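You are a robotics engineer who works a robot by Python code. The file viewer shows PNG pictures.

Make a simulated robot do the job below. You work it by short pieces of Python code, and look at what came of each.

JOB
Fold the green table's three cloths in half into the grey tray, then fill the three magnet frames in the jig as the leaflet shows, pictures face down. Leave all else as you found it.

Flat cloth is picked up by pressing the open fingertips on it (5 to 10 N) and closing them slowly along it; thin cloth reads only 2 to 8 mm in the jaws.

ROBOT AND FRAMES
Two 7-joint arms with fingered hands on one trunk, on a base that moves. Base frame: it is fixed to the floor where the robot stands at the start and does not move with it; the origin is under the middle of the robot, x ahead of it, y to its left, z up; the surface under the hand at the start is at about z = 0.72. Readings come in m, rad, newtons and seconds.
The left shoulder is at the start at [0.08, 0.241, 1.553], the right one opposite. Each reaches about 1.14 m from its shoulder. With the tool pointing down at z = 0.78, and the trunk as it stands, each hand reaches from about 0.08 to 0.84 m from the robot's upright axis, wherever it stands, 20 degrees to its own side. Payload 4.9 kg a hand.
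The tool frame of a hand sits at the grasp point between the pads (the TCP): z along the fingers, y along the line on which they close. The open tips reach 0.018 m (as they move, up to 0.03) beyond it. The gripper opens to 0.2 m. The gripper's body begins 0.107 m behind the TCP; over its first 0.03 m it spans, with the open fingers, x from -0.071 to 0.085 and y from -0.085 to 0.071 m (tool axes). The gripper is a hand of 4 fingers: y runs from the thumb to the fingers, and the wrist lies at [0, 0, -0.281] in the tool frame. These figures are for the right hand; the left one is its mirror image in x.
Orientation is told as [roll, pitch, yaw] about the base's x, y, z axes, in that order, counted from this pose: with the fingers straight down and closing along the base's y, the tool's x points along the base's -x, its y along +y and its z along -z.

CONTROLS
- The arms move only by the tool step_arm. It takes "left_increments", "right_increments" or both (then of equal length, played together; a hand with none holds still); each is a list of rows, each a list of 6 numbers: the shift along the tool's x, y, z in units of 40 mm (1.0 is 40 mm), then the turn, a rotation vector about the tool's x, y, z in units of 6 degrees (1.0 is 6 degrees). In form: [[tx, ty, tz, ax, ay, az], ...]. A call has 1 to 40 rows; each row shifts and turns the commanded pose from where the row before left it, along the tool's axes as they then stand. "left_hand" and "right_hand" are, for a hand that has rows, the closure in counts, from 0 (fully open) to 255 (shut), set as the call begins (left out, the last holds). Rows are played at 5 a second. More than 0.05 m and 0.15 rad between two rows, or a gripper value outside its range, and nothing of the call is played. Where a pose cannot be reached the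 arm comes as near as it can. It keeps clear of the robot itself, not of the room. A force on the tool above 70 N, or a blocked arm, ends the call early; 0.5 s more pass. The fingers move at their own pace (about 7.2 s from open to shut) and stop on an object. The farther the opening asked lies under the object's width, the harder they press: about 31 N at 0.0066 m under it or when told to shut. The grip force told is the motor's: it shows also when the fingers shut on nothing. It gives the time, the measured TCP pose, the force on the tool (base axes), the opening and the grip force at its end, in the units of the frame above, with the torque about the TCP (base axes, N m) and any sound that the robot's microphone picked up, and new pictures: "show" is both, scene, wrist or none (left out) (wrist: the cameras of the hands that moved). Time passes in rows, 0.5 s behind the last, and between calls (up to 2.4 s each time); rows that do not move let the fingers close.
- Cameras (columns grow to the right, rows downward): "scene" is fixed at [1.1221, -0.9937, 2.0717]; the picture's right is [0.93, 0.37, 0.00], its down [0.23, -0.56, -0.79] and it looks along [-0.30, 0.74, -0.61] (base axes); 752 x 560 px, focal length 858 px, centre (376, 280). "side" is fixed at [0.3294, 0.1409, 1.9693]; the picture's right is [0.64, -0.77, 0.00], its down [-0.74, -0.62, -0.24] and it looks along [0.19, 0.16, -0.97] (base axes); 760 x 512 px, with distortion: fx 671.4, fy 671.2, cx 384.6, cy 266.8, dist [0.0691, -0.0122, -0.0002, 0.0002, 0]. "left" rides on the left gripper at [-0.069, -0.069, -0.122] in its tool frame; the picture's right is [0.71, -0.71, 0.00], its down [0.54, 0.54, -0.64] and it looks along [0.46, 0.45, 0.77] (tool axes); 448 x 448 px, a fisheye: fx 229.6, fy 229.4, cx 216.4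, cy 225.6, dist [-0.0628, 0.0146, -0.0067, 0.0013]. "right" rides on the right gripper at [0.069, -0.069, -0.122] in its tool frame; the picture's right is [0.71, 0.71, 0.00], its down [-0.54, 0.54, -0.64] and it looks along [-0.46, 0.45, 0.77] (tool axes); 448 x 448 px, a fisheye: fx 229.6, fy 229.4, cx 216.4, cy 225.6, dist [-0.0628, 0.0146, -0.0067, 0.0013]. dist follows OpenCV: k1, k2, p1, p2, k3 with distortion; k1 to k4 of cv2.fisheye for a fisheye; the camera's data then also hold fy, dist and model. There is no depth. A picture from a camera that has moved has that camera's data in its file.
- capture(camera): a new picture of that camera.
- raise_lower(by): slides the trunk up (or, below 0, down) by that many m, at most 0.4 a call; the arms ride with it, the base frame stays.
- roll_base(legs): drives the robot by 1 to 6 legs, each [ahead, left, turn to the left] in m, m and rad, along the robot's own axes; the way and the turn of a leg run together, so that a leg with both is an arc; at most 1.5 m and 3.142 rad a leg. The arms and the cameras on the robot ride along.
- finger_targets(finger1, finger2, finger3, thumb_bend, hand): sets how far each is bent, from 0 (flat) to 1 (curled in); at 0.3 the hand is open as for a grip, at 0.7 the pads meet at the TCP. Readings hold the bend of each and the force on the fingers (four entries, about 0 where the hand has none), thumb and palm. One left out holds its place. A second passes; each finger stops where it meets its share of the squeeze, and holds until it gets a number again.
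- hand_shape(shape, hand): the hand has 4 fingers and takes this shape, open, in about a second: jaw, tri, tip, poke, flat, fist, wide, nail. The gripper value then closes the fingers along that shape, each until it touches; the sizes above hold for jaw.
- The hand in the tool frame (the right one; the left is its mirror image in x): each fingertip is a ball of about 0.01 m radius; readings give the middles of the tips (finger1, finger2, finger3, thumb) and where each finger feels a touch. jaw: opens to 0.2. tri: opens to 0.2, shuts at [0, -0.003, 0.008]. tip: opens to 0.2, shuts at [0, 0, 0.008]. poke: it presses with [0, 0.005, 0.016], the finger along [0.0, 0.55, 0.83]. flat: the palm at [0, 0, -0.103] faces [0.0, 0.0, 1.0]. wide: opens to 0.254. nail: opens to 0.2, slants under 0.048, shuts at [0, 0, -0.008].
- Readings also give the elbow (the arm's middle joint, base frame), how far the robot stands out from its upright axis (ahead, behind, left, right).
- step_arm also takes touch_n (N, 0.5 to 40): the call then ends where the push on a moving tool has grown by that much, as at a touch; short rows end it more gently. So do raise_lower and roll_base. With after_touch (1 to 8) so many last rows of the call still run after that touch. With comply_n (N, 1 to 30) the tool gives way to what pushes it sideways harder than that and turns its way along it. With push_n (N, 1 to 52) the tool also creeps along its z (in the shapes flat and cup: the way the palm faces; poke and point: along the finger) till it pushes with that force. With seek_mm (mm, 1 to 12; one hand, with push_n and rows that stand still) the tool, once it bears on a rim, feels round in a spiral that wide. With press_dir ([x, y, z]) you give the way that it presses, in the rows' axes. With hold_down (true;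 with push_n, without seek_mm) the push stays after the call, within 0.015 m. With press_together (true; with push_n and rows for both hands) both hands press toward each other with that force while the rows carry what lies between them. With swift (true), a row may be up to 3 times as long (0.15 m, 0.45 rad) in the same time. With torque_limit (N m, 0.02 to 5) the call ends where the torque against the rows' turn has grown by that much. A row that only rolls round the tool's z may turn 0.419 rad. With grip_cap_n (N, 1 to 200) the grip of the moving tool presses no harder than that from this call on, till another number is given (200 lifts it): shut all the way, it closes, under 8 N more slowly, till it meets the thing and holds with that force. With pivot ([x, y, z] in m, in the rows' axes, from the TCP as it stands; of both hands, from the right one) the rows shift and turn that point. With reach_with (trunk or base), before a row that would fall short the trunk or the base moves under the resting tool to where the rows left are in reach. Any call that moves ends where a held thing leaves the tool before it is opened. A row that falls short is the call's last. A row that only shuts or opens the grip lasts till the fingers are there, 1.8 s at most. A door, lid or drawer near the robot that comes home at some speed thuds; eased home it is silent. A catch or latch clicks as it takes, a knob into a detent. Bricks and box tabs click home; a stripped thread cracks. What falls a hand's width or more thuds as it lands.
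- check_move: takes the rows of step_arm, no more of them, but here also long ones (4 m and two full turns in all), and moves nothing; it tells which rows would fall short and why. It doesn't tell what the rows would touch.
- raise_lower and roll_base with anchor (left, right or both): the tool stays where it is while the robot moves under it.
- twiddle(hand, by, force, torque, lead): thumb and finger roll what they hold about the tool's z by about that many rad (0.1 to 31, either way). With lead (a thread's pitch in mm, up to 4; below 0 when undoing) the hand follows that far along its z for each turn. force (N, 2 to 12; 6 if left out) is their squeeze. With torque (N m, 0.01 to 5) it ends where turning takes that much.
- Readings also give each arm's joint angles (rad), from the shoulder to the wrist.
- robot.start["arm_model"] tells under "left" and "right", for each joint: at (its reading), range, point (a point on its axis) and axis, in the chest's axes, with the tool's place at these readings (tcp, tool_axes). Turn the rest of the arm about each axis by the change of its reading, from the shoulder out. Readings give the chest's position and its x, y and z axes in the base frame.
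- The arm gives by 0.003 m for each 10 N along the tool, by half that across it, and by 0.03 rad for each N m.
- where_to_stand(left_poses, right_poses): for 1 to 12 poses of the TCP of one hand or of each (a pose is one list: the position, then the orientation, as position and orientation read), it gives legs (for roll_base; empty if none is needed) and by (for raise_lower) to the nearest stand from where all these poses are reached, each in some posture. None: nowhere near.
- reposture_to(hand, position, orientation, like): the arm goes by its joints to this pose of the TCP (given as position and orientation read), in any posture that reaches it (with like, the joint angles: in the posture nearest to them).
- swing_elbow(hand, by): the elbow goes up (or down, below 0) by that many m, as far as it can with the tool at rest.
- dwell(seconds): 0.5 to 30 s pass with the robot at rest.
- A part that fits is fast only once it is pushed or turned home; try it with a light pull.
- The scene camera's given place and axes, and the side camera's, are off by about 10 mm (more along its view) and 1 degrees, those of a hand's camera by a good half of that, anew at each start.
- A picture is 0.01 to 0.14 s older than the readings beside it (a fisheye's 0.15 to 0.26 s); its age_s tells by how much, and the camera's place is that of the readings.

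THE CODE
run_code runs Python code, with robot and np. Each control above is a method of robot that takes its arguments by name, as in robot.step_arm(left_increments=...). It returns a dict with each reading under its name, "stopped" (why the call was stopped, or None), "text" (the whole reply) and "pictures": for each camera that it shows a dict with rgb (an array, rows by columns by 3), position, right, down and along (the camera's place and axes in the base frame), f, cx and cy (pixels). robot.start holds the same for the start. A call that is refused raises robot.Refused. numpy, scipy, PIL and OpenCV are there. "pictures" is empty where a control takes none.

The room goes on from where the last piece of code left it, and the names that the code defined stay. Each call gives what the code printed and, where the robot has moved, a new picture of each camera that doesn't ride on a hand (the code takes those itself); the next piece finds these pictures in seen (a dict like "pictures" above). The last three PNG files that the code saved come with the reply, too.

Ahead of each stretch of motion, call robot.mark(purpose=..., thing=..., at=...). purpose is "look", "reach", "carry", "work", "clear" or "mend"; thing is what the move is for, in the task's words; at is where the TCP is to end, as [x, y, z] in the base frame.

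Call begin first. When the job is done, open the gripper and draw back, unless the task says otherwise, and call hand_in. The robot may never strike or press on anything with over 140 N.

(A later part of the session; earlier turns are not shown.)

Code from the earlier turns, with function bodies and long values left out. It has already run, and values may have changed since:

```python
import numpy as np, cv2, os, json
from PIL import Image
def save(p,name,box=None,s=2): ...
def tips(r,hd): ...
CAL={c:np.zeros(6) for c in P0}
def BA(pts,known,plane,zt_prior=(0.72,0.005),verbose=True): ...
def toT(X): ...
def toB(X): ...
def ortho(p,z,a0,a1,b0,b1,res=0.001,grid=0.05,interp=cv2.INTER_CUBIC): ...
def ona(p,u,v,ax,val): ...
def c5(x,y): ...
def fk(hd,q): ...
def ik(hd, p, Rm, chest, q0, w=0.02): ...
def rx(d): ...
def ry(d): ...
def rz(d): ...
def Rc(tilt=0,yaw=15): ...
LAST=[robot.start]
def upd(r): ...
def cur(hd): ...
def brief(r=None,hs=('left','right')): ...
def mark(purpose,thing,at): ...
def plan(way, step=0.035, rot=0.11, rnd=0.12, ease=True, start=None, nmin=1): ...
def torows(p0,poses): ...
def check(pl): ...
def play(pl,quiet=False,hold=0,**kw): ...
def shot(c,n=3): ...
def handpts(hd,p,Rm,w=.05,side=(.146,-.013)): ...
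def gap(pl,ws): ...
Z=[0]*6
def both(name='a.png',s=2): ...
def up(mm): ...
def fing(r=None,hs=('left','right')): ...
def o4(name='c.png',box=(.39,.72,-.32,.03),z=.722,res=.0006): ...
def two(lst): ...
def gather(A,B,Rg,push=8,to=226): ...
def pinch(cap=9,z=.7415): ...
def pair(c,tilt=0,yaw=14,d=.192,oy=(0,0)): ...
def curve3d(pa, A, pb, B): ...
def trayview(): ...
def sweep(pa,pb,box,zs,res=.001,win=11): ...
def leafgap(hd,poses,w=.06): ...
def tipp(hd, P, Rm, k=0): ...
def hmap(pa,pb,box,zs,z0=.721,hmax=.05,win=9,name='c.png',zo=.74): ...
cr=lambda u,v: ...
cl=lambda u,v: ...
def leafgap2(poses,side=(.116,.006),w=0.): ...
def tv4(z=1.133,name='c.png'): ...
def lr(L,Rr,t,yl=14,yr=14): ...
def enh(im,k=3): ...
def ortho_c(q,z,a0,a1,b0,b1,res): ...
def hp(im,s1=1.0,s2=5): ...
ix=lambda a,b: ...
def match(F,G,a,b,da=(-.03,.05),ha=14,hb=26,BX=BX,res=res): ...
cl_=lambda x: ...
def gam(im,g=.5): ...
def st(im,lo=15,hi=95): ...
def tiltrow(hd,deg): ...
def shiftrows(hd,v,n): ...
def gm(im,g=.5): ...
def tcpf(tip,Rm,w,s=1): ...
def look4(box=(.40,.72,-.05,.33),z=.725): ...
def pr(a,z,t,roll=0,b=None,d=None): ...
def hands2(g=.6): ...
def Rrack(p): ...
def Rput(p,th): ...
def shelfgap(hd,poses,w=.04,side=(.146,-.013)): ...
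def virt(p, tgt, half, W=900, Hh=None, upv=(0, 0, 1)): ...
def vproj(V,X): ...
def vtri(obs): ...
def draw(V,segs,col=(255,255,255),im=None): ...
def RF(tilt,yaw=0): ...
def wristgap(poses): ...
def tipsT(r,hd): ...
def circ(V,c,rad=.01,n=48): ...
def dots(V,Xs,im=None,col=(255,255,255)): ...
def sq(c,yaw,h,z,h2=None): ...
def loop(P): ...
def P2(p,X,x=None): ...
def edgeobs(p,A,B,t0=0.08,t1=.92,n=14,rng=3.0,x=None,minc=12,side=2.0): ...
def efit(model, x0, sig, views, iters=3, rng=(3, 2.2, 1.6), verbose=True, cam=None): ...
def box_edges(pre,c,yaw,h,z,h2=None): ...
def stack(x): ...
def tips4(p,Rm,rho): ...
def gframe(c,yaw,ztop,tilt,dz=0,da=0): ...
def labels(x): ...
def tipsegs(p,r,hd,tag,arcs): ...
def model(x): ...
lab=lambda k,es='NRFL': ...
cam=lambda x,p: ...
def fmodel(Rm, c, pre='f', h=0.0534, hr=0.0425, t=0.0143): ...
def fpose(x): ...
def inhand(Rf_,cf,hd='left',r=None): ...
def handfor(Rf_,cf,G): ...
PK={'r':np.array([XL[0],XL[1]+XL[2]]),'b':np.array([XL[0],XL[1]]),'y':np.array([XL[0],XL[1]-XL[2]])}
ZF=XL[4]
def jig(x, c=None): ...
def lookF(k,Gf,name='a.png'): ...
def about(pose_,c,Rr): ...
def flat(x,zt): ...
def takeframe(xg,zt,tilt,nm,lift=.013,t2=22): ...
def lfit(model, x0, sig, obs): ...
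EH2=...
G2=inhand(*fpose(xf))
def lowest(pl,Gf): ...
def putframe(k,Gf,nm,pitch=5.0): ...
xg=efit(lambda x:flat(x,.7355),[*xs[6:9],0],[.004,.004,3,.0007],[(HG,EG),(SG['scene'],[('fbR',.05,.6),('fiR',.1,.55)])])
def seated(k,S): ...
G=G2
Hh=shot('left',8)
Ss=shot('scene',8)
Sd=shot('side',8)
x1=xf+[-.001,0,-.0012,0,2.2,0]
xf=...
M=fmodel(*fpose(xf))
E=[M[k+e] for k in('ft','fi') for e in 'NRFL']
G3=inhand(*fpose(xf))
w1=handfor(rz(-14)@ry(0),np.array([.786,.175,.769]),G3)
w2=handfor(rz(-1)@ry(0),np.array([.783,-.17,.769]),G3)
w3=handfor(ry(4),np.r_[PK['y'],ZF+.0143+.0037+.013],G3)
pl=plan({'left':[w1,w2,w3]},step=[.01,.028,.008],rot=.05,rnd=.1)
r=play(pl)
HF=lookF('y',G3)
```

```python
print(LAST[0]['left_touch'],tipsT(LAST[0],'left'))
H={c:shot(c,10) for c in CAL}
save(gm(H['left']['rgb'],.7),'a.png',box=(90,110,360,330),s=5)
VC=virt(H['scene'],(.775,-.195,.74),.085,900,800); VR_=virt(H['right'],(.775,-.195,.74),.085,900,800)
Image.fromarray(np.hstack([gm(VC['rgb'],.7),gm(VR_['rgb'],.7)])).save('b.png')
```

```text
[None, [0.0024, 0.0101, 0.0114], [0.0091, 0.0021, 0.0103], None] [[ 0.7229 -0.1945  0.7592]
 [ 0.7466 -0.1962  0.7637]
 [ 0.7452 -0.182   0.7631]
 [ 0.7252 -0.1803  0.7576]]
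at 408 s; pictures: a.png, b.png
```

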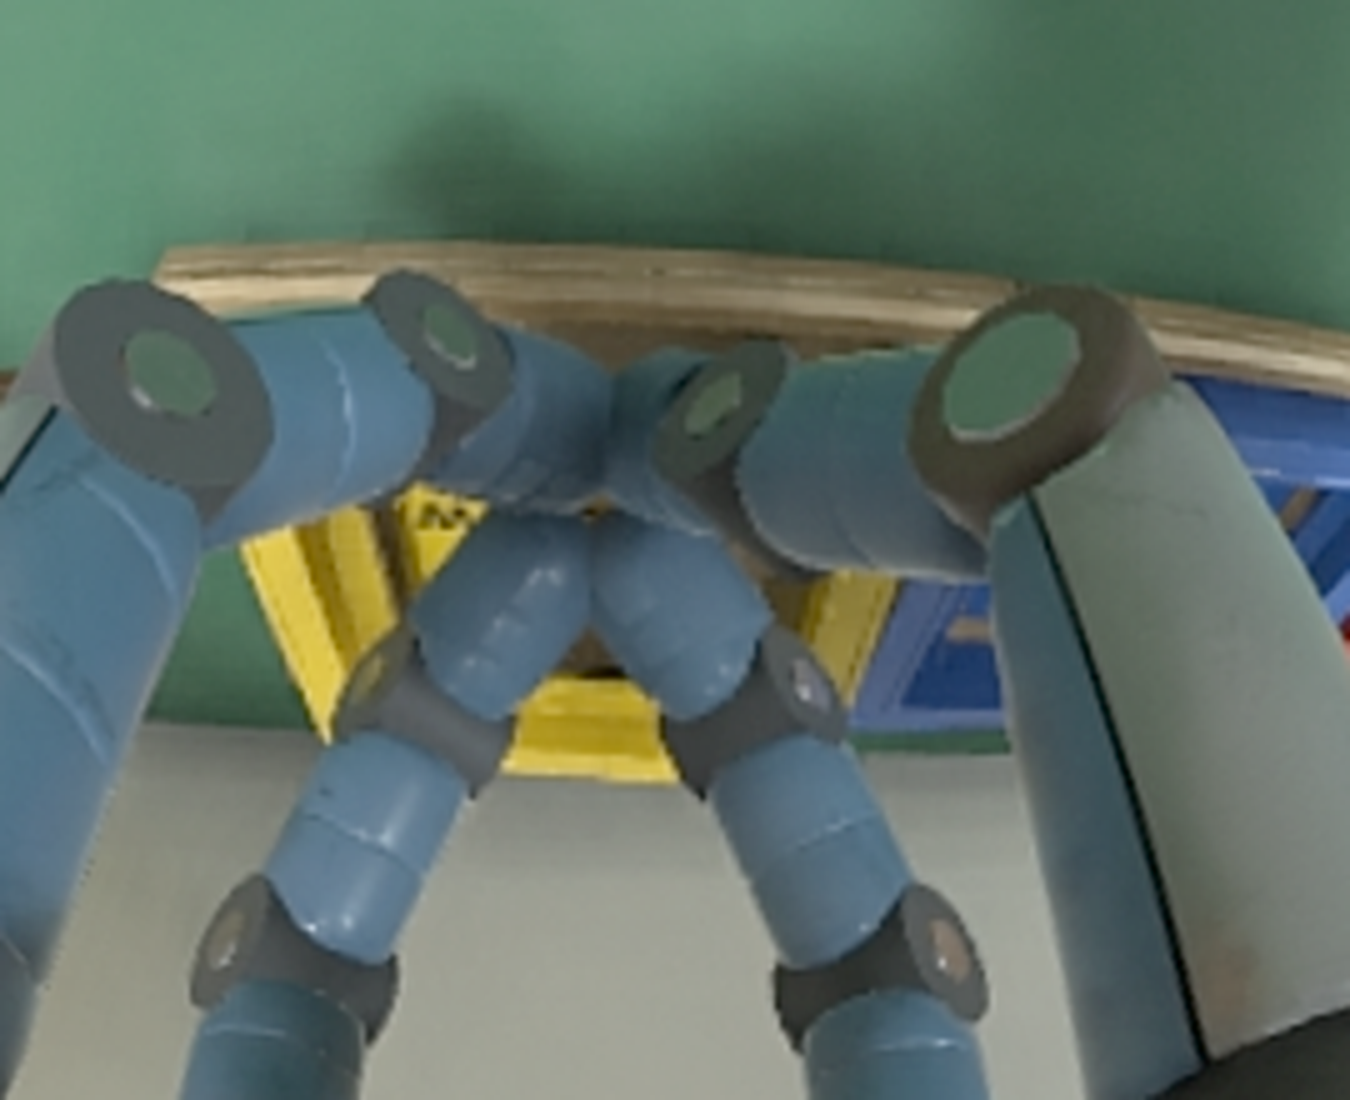

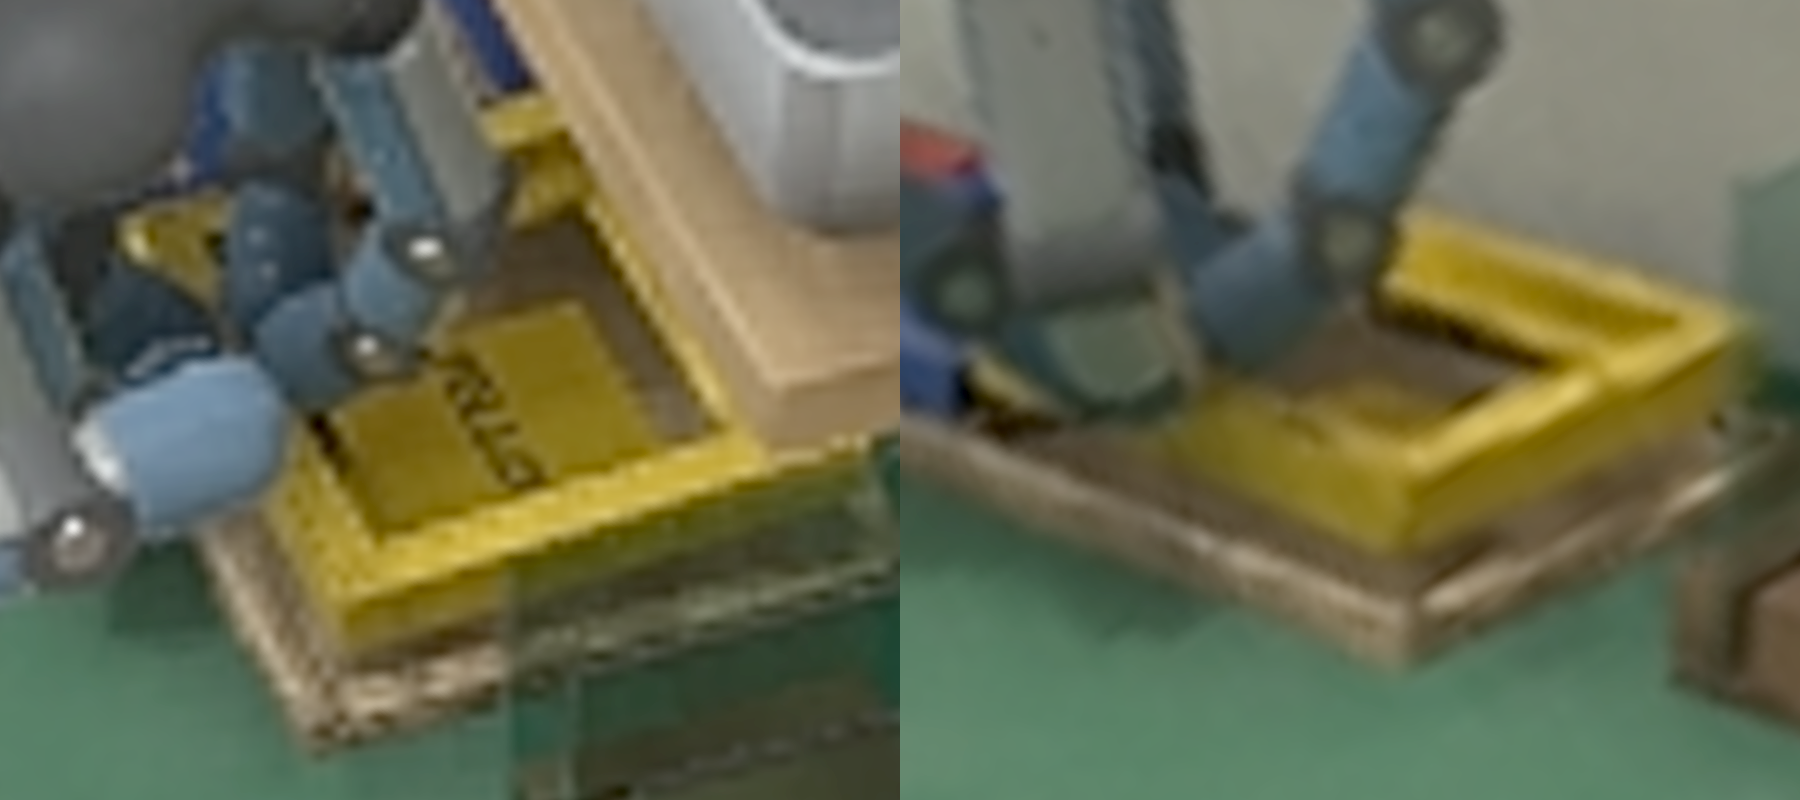

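```python
r=upd(robot.dwell(seconds=.5)); brief(r,['left']); fing(r,['left']); print(r['left_touch'])
H={c:shot(c,6) for c in CAL}
save(gm(H['left']['rgb'],.7),'a.png',box=(90,110,360,330),s=5)
VC=virt(H['scene'],(.775,-.195,.74),.085,900,800); VR_=virt(H['right'],(.775,-.195,.74),.085,900,800)
E=[fmodel(np.eye(3),np.r_[PK['y'],ZF+.0143])[k+e] for k in('ft',) for e in 'NRFL']
Image.fromarray(np.hstack([draw(VC,E,im=gm(VC['rgb'],.7)),draw(VR_,E,im=gm(VR_['rgb'],.7))])).save('b.png')
```

```text
t 408.2 stopped: None
  left p [ 0.7332 -0.1889  0.7638] z [ 0.271  0.007 -0.962] y [ 0.712 -0.674  0.196] F [1.4 0.8 0.6] w 0.0232 g 20.0 elb [ 0.24 -0.23  1.04] q [-1.15  0.98  1.41  1.41 -0.92 -1.34 -0.94]
   left ff [0.0, 15.8, 15.9, 0.0, 0.0, 0.0] tips [[-0.0116, -0.0045, 0.0017], [0.0033, 0.0144, 0.0038], [0.0128, 0.0038, 0.0041], [0.0001, -0.0127, 0.004]]
[None, [0.0021, 0.0093, 0.0111], [0.0092, 0.0023, 0.0103], None]
at 408 s; pictures: scene, side, a.png, b.png
```

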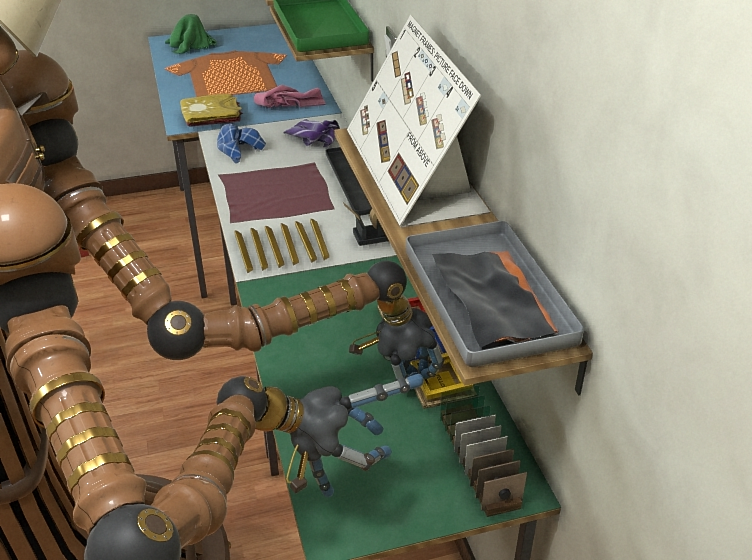

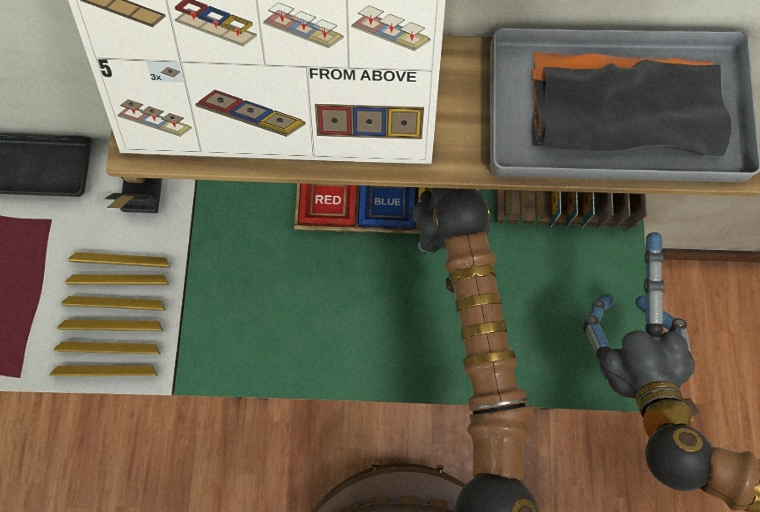

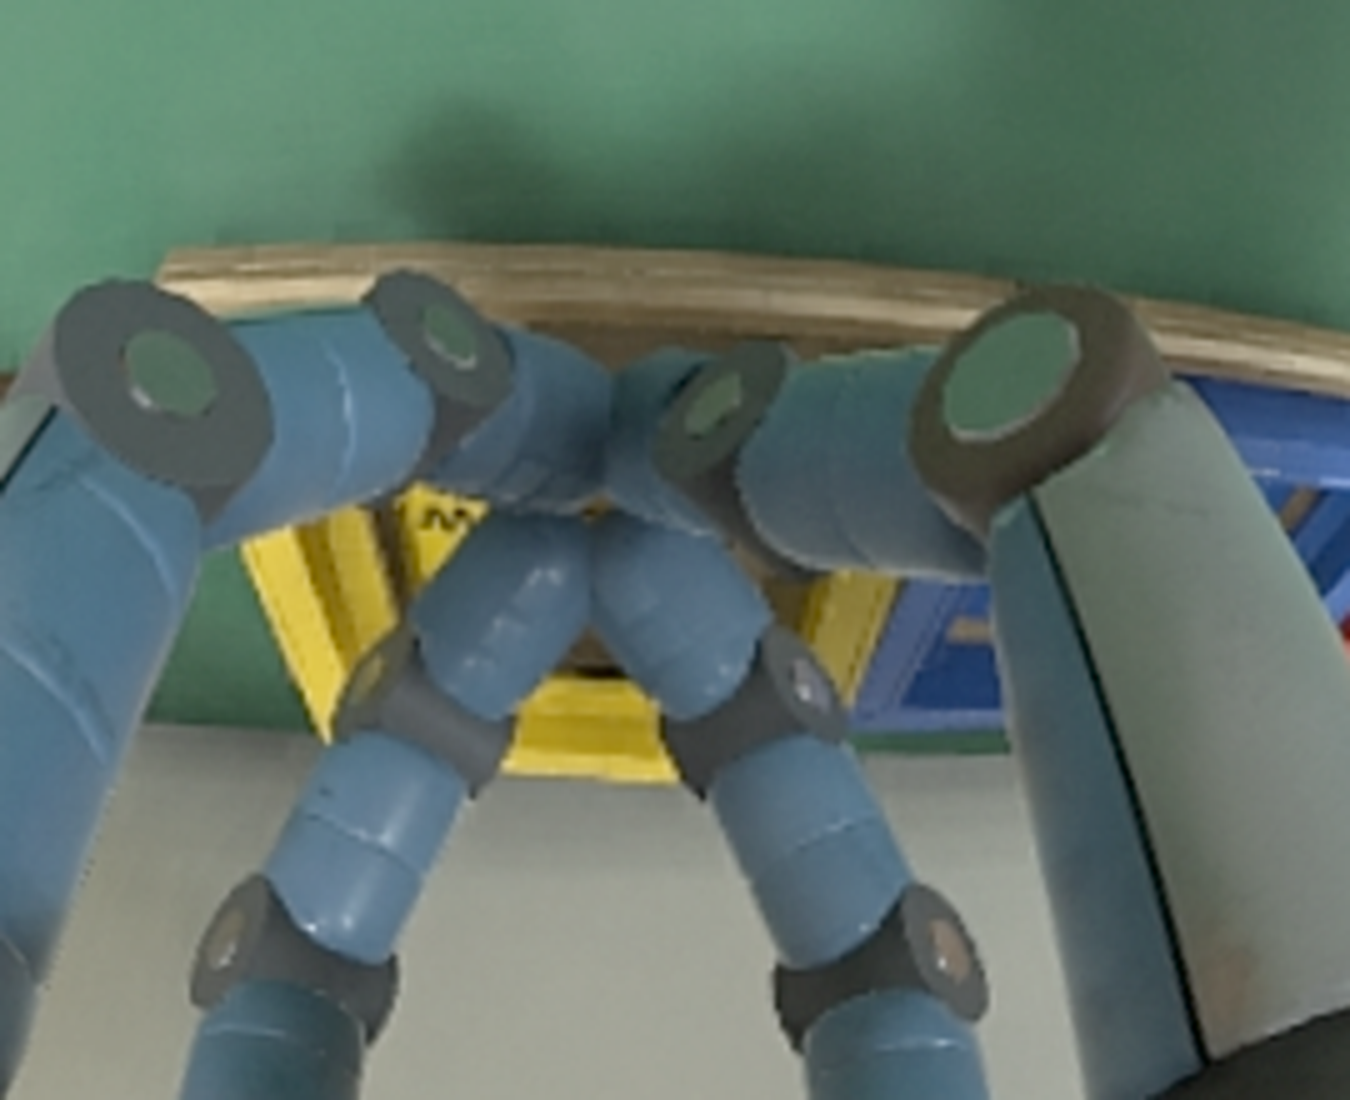

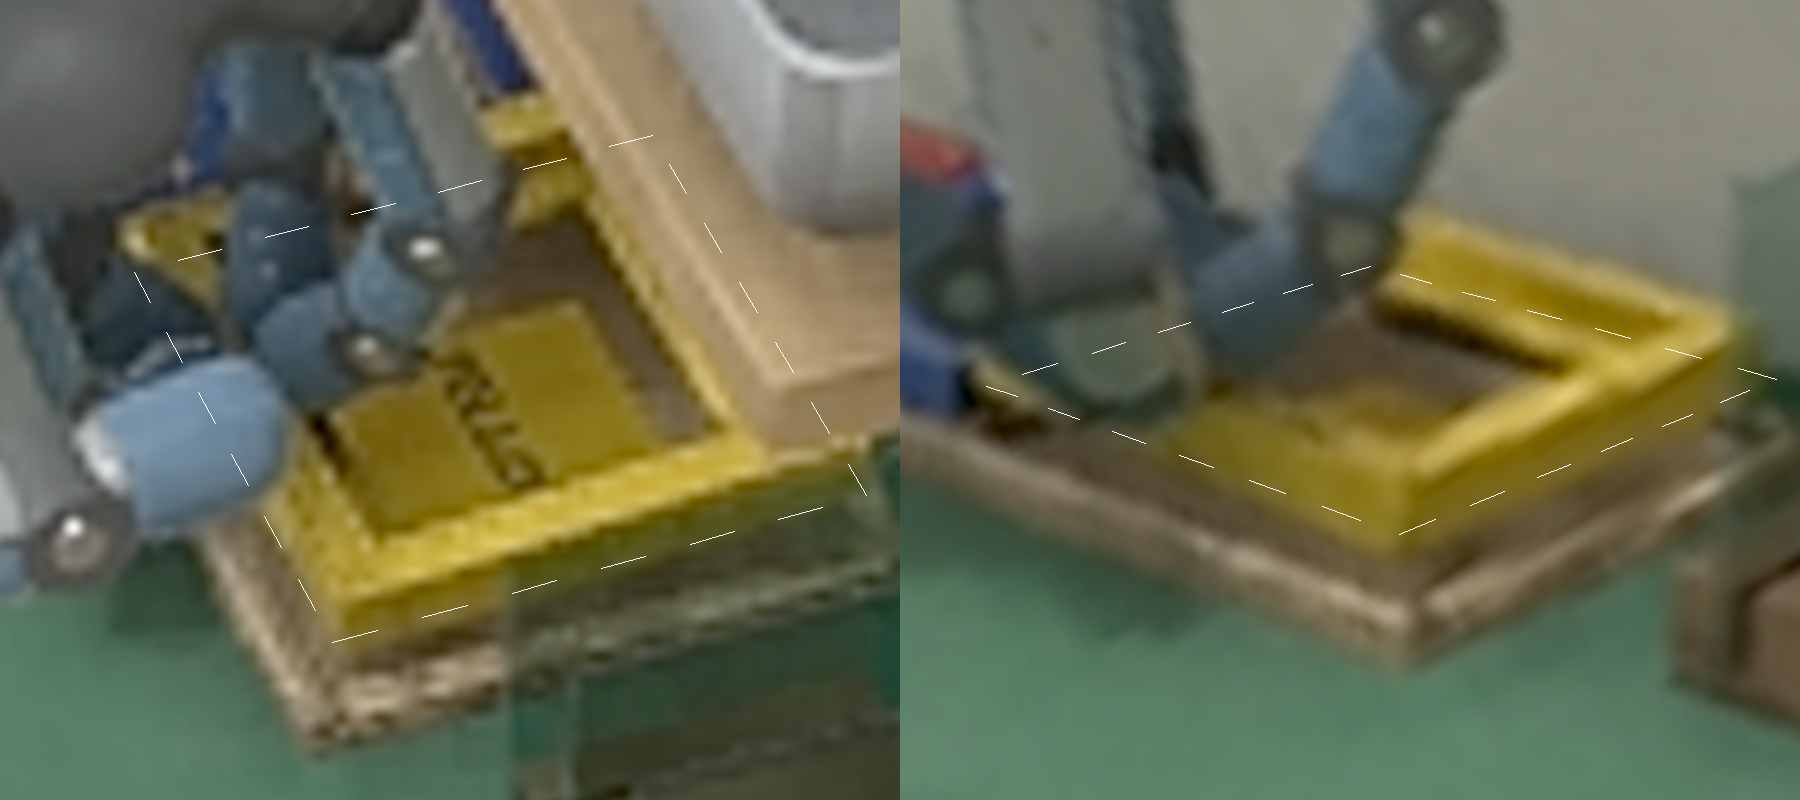

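```python
VL_=virt(HF['left'],np.r_[PK['y']-[.015,0],.74],.1,1400,800)
obs=[(VL_,'ftF',540,102),(VL_,'ftF',750,108),(VL_,'ftR',965,125),(VL_,'ftR',1086,358),(VL_,'ftL',332,205),(VL_,'ftL',278,365),(VL_,'fiR',958,205),(VL_,'fiR',1032,383),
     (VC,'ftR',345,603),(VC,'ftR',760,465),(VC,'fiR',380,540),(VC,'fiR',720,428),(VC,'fbR',350,648),(VC,'fbR',505,597),(VC,'ftL',125,222),(VC,'ftL',535,95),(VC,'ftN',122,245),(VC,'ftN',335,600),
     (VR_,'ftR',510,483),(VR_,'ftR',838,328),(VR_,'ftF',510,205),(VR_,'ftF',838,315),(VR_,'fbN',270,455),(VR_,'fbN',500,550)]
x1=lfit(lambda x:fmodel(*fpose(x)),[.784,-.19,.753,0,0,0],[.01,.01,.01,10,10,10],obs); print(x1.round(4))
xf=efit(lambda x:fmodel(*fpose(x)),x1,[.002,.002,.002,2,2,2],[(H['left'],[('ftF',.38,.66),('ftL',.35,.7),('ftR',.35,.9),('fiR',.3,.6),('fiF',.38,.66)]),(H['scene'],[('fbR',.05,.3),('fiR',.1,.8),('ftR',.4,.8),('ftL',.2,.3),('ftL',.85,.95)]),(H['right'],[('ftF',.05,.9),('fbN',.6,.95),('fbR',.05,.8)])],iters=3,rng=(2,1.8,1.6)); print(xf.round(4))
M=fmodel(*fpose(xf)); E=[M[k+e] for k in('ft','fi') for e in 'NRFL']
Image.fromarray(np.vstack([np.hstack([draw(VC,E),draw(VR_,E)])[:,:1400],draw(VL_,E)])).save('b.png')
print('tips in frame',((tipsT(LAST[0],'left')-xf[:3])@fpose(xf)[0]).round(4)); print([M['fb'+e][0] for e in 'NRFL'])
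```

```text
res [  2.  -1.  -4. -10.  -7.   1.  11.   2.   1.  -4.  -3.  -6.  -4.  -5.  -4.  -3.   6.  -1.   8.   1.   4.  -8.  -7.  -3.]
[ 0.7829 -0.1933  0.7547  2.4102 -0.8648  2.787 ]
  left {'ftF': (4, 0.01, 0.1), 'ftL': (5, 0.2, 0.32), 'ftR': (8, -0.02, 0.13), 'fiR': (4, 0.11, 0.11), 'fiF': (4, 0.21, 0.12)}
  scene {'fbR': (4, -0.15, 0.06), 'fiR': (11, 0.21, 0.08), 'ftR': (6, -0.11, 0.05), 'ftL': (8, -0.12, 0.17)}
  right {'ftF': (13, -0.19, 0.38), 'fbN': (5, 0.13, 0.09), 'fbR': (12, -0.08, 0.2)}
[ 0.7844 -0.1928  0.7537  1.7497 -0.9232  3.1089]
tips in frame [[-0.0614  0.0006  0.0064]
 [-0.0377 -0.0016  0.0106]
 [-0.0386  0.0126  0.0093]
 [-0.0586  0.0146  0.0039]]
[array([ 0.7296, -0.1403,  0.7415]), array([ 0.7329, -0.2469,  0.7357]), array([ 0.8397, -0.2437,  0.7374]), array([ 0.8363, -0.1371,  0.7432])]
at 408 s; pictures: b.png
```

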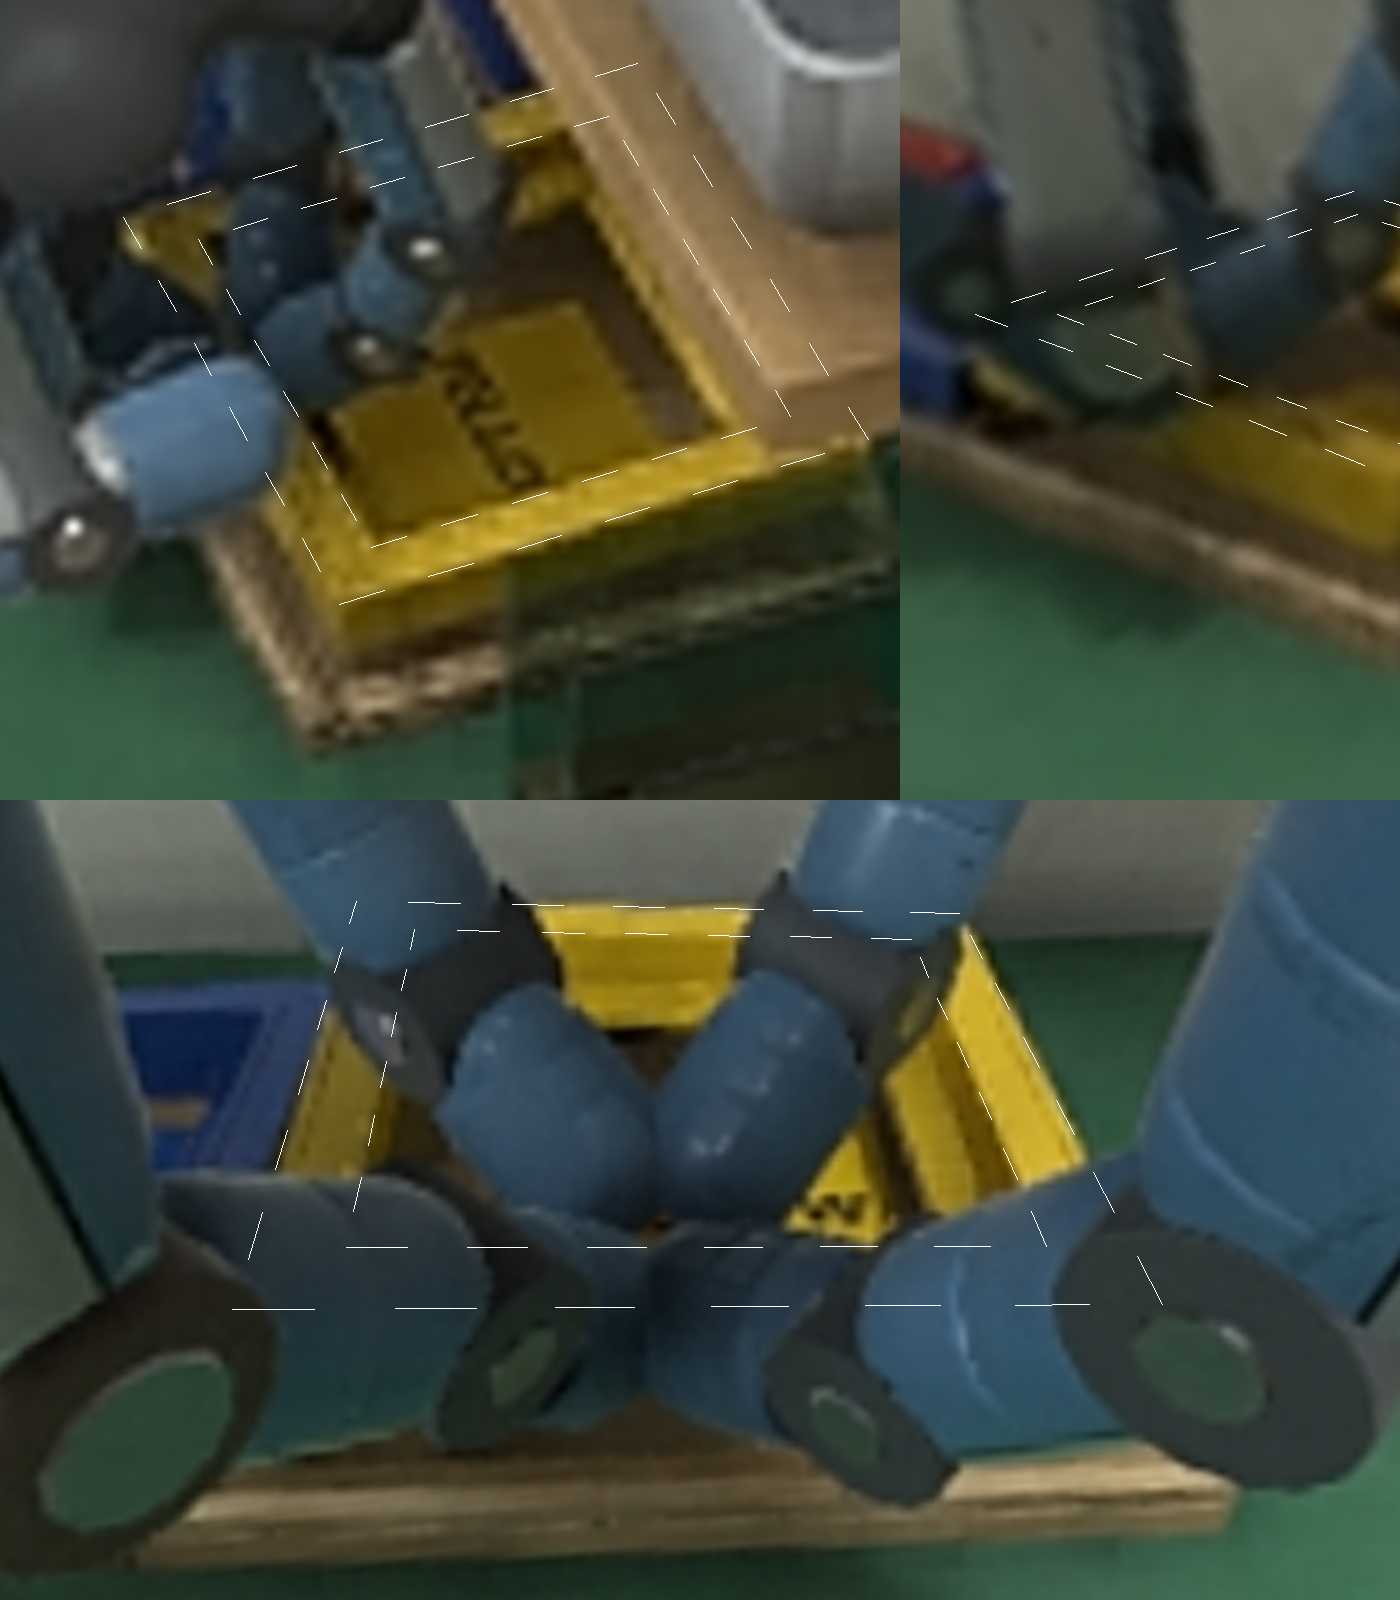

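```python
G4=inhand(*fpose(xf))
wa=handfor(ry(1),np.r_[PK['y'],ZF+.0143+.007],G4); wb=handfor(ry(1),np.r_[PK['y'],ZF+.0143+.0005],G4)
mark('carry','yellow frame',wb[0])
r=play(plan({'left':[wa,wb]},step=.003,rot=.03,ease=False,rnd=.02),touch_n=6); fing(r,['left']); print(wb[0],tipsT(r,'left'))
HF=lookF('y',G4,'b.png')
```

```text
t 409.7 stopped: None
  left p [ 0.7338 -0.1889  0.7526] z [ 0.235 -0.051 -0.971] y [ 0.703 -0.681  0.206] F [0.8 0.  2.8] w 0.0232 g 19.9 elb [ 0.25 -0.23  1.04] q [-1.11  0.99  1.43  1.38 -0.87 -1.36 -0.99]
  >> left joints allow a turn about the tool's z of: [2.269, -4.189]
   left ff [0.0, 15.7, 15.9, 0.1, 0.0, 0.0] tips [[-0.0116, -0.0045, 0.0017], [0.0033, 0.0144, 0.0038], [0.0127, 0.003, 0.0041], [0.0001, -0.0127, 0.004]]
[ 0.7338 -0.1886  0.7529] [[ 0.7232 -0.1944  0.7486]
 [ 0.747  -0.1965  0.7523]
 [ 0.7454 -0.1819  0.7508]
 [ 0.7259 -0.1804  0.7461]]
at 410 s; pictures: scene, side, b.png
```

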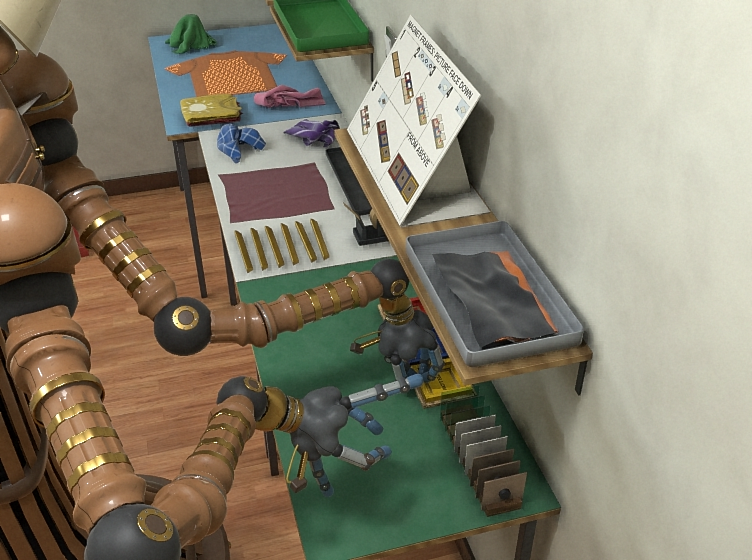

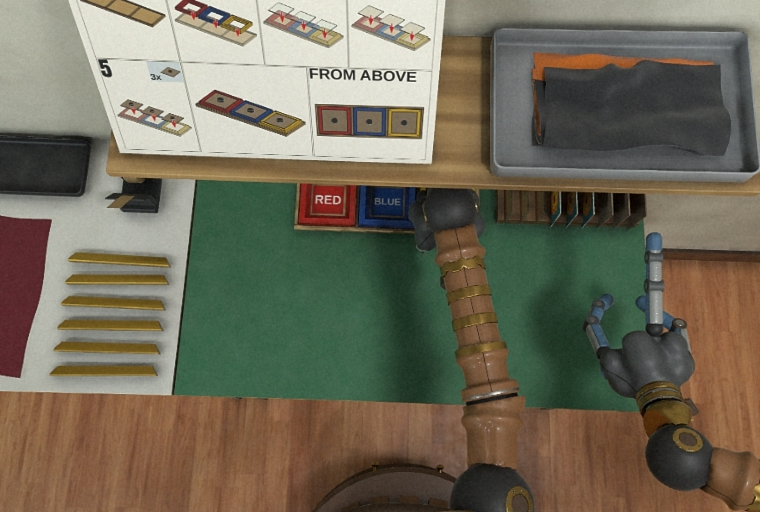

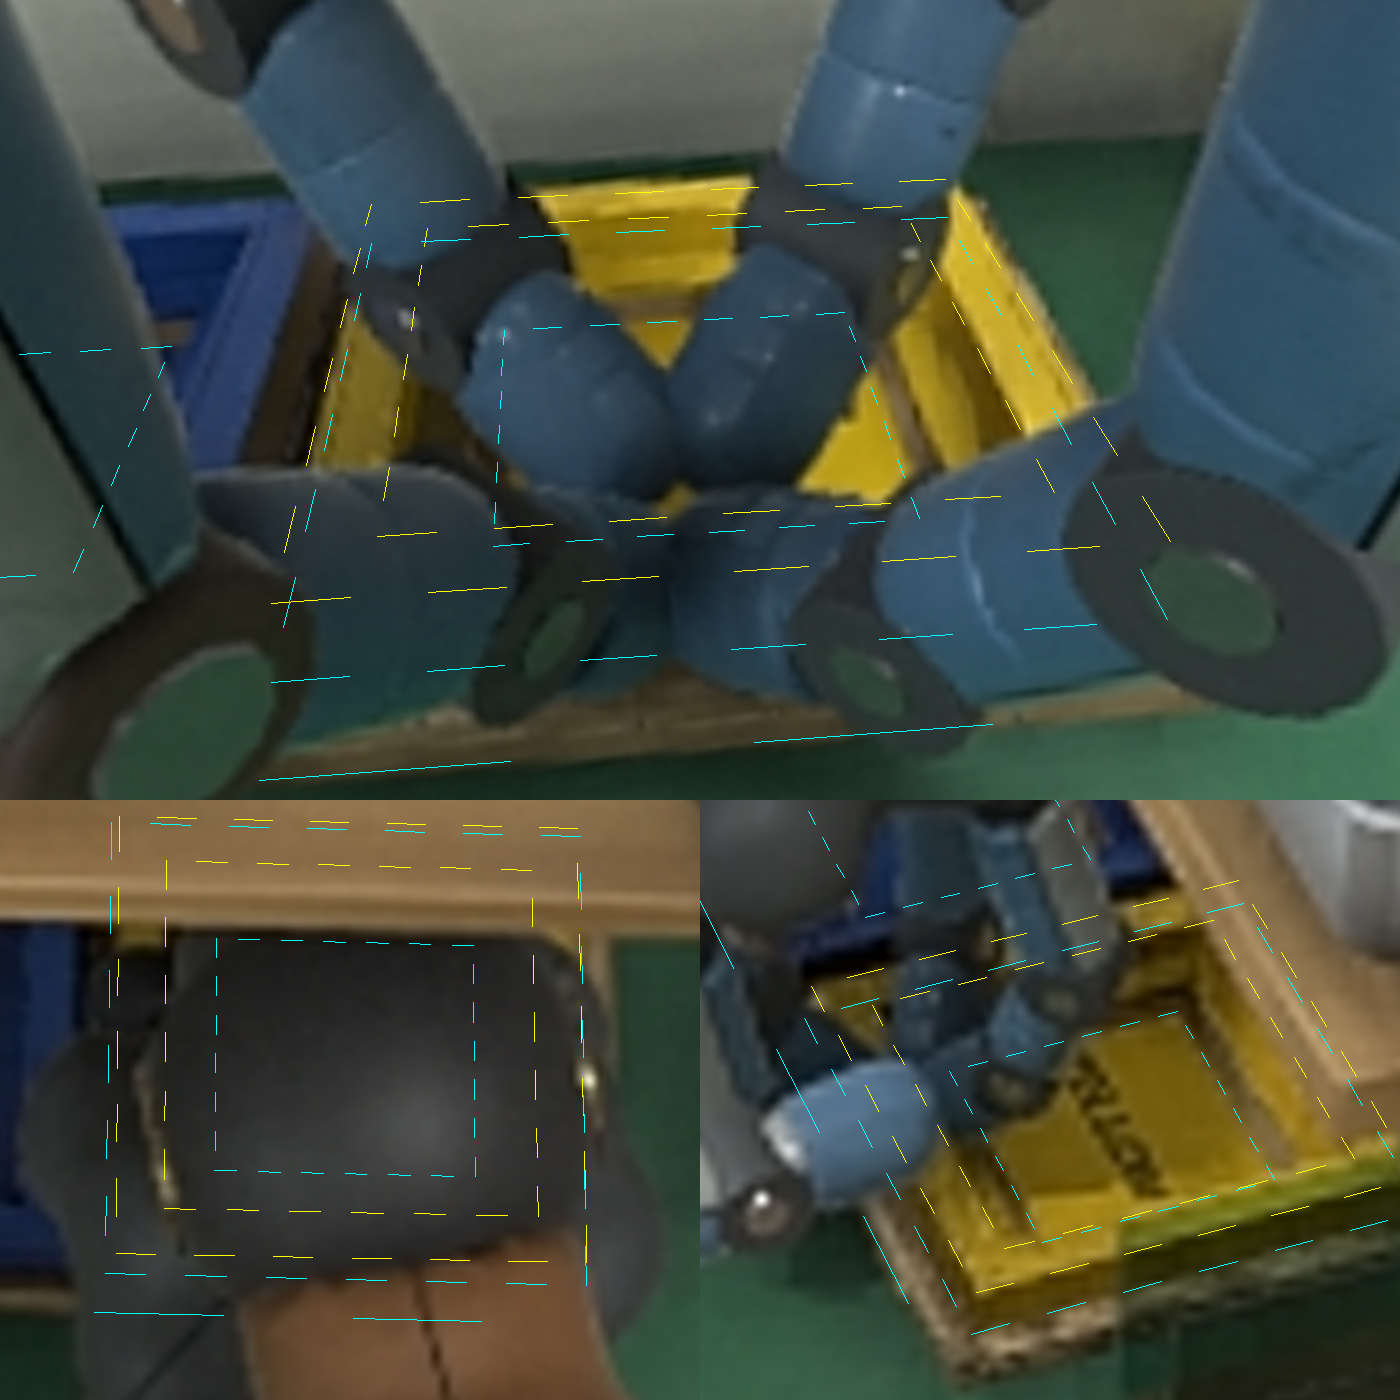

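```python
mark('clear','yellow frame',cur('left')[0]+[0,0,.003])
r=upd(robot.step_arm(left_increments=[Z,Z,up(1),up(1.5)],left_hand=204)); brief(r,['left']); fing(r,['left'])
HF=lookF('y',inhand(np.eye(3),np.r_[PK['y'],ZF+.0143]))
# finger link geometry from the scene and side pictures of the right hand
S={c:shot(c,8) for c in('side','scene')}; pR_=cur('right')[0]
Image.fromarray(np.hstack([virt(S['side'],pR_+[-.03,0,.03],.09,800,800,upv=(1,0,0))['rgb'],virt(S['scene'],pR_+[-.03,0,.03],.09,800,800)['rgb']])).save('b.png')
```

```text
t 411.4 stopped: None
  left p [ 0.7328 -0.1882  0.7545] z [ 0.235 -0.051 -0.971] y [ 0.703 -0.681  0.206] F [ 0.7 -0.2  0.9] w 0.0398 g 0.1 elb [ 0.25 -0.23  1.05] q [-1.11  1.    1.44  1.39 -0.88 -1.36 -1.  ]
  >> left joints allow a turn about the tool's z of: [2.269, -4.189]
   left ff [0.1, 0.0, 0.0, 0.1, 0.0, 0.1] tips [[-0.0297, -0.0002, 0.0085], [0.0004, 0.0304, 0.0077], [0.03, -0.0001, 0.0077], [-0.0005, -0.0304, 0.0077]]
at 411 s; pictures: scene, side, a.png, b.png
```

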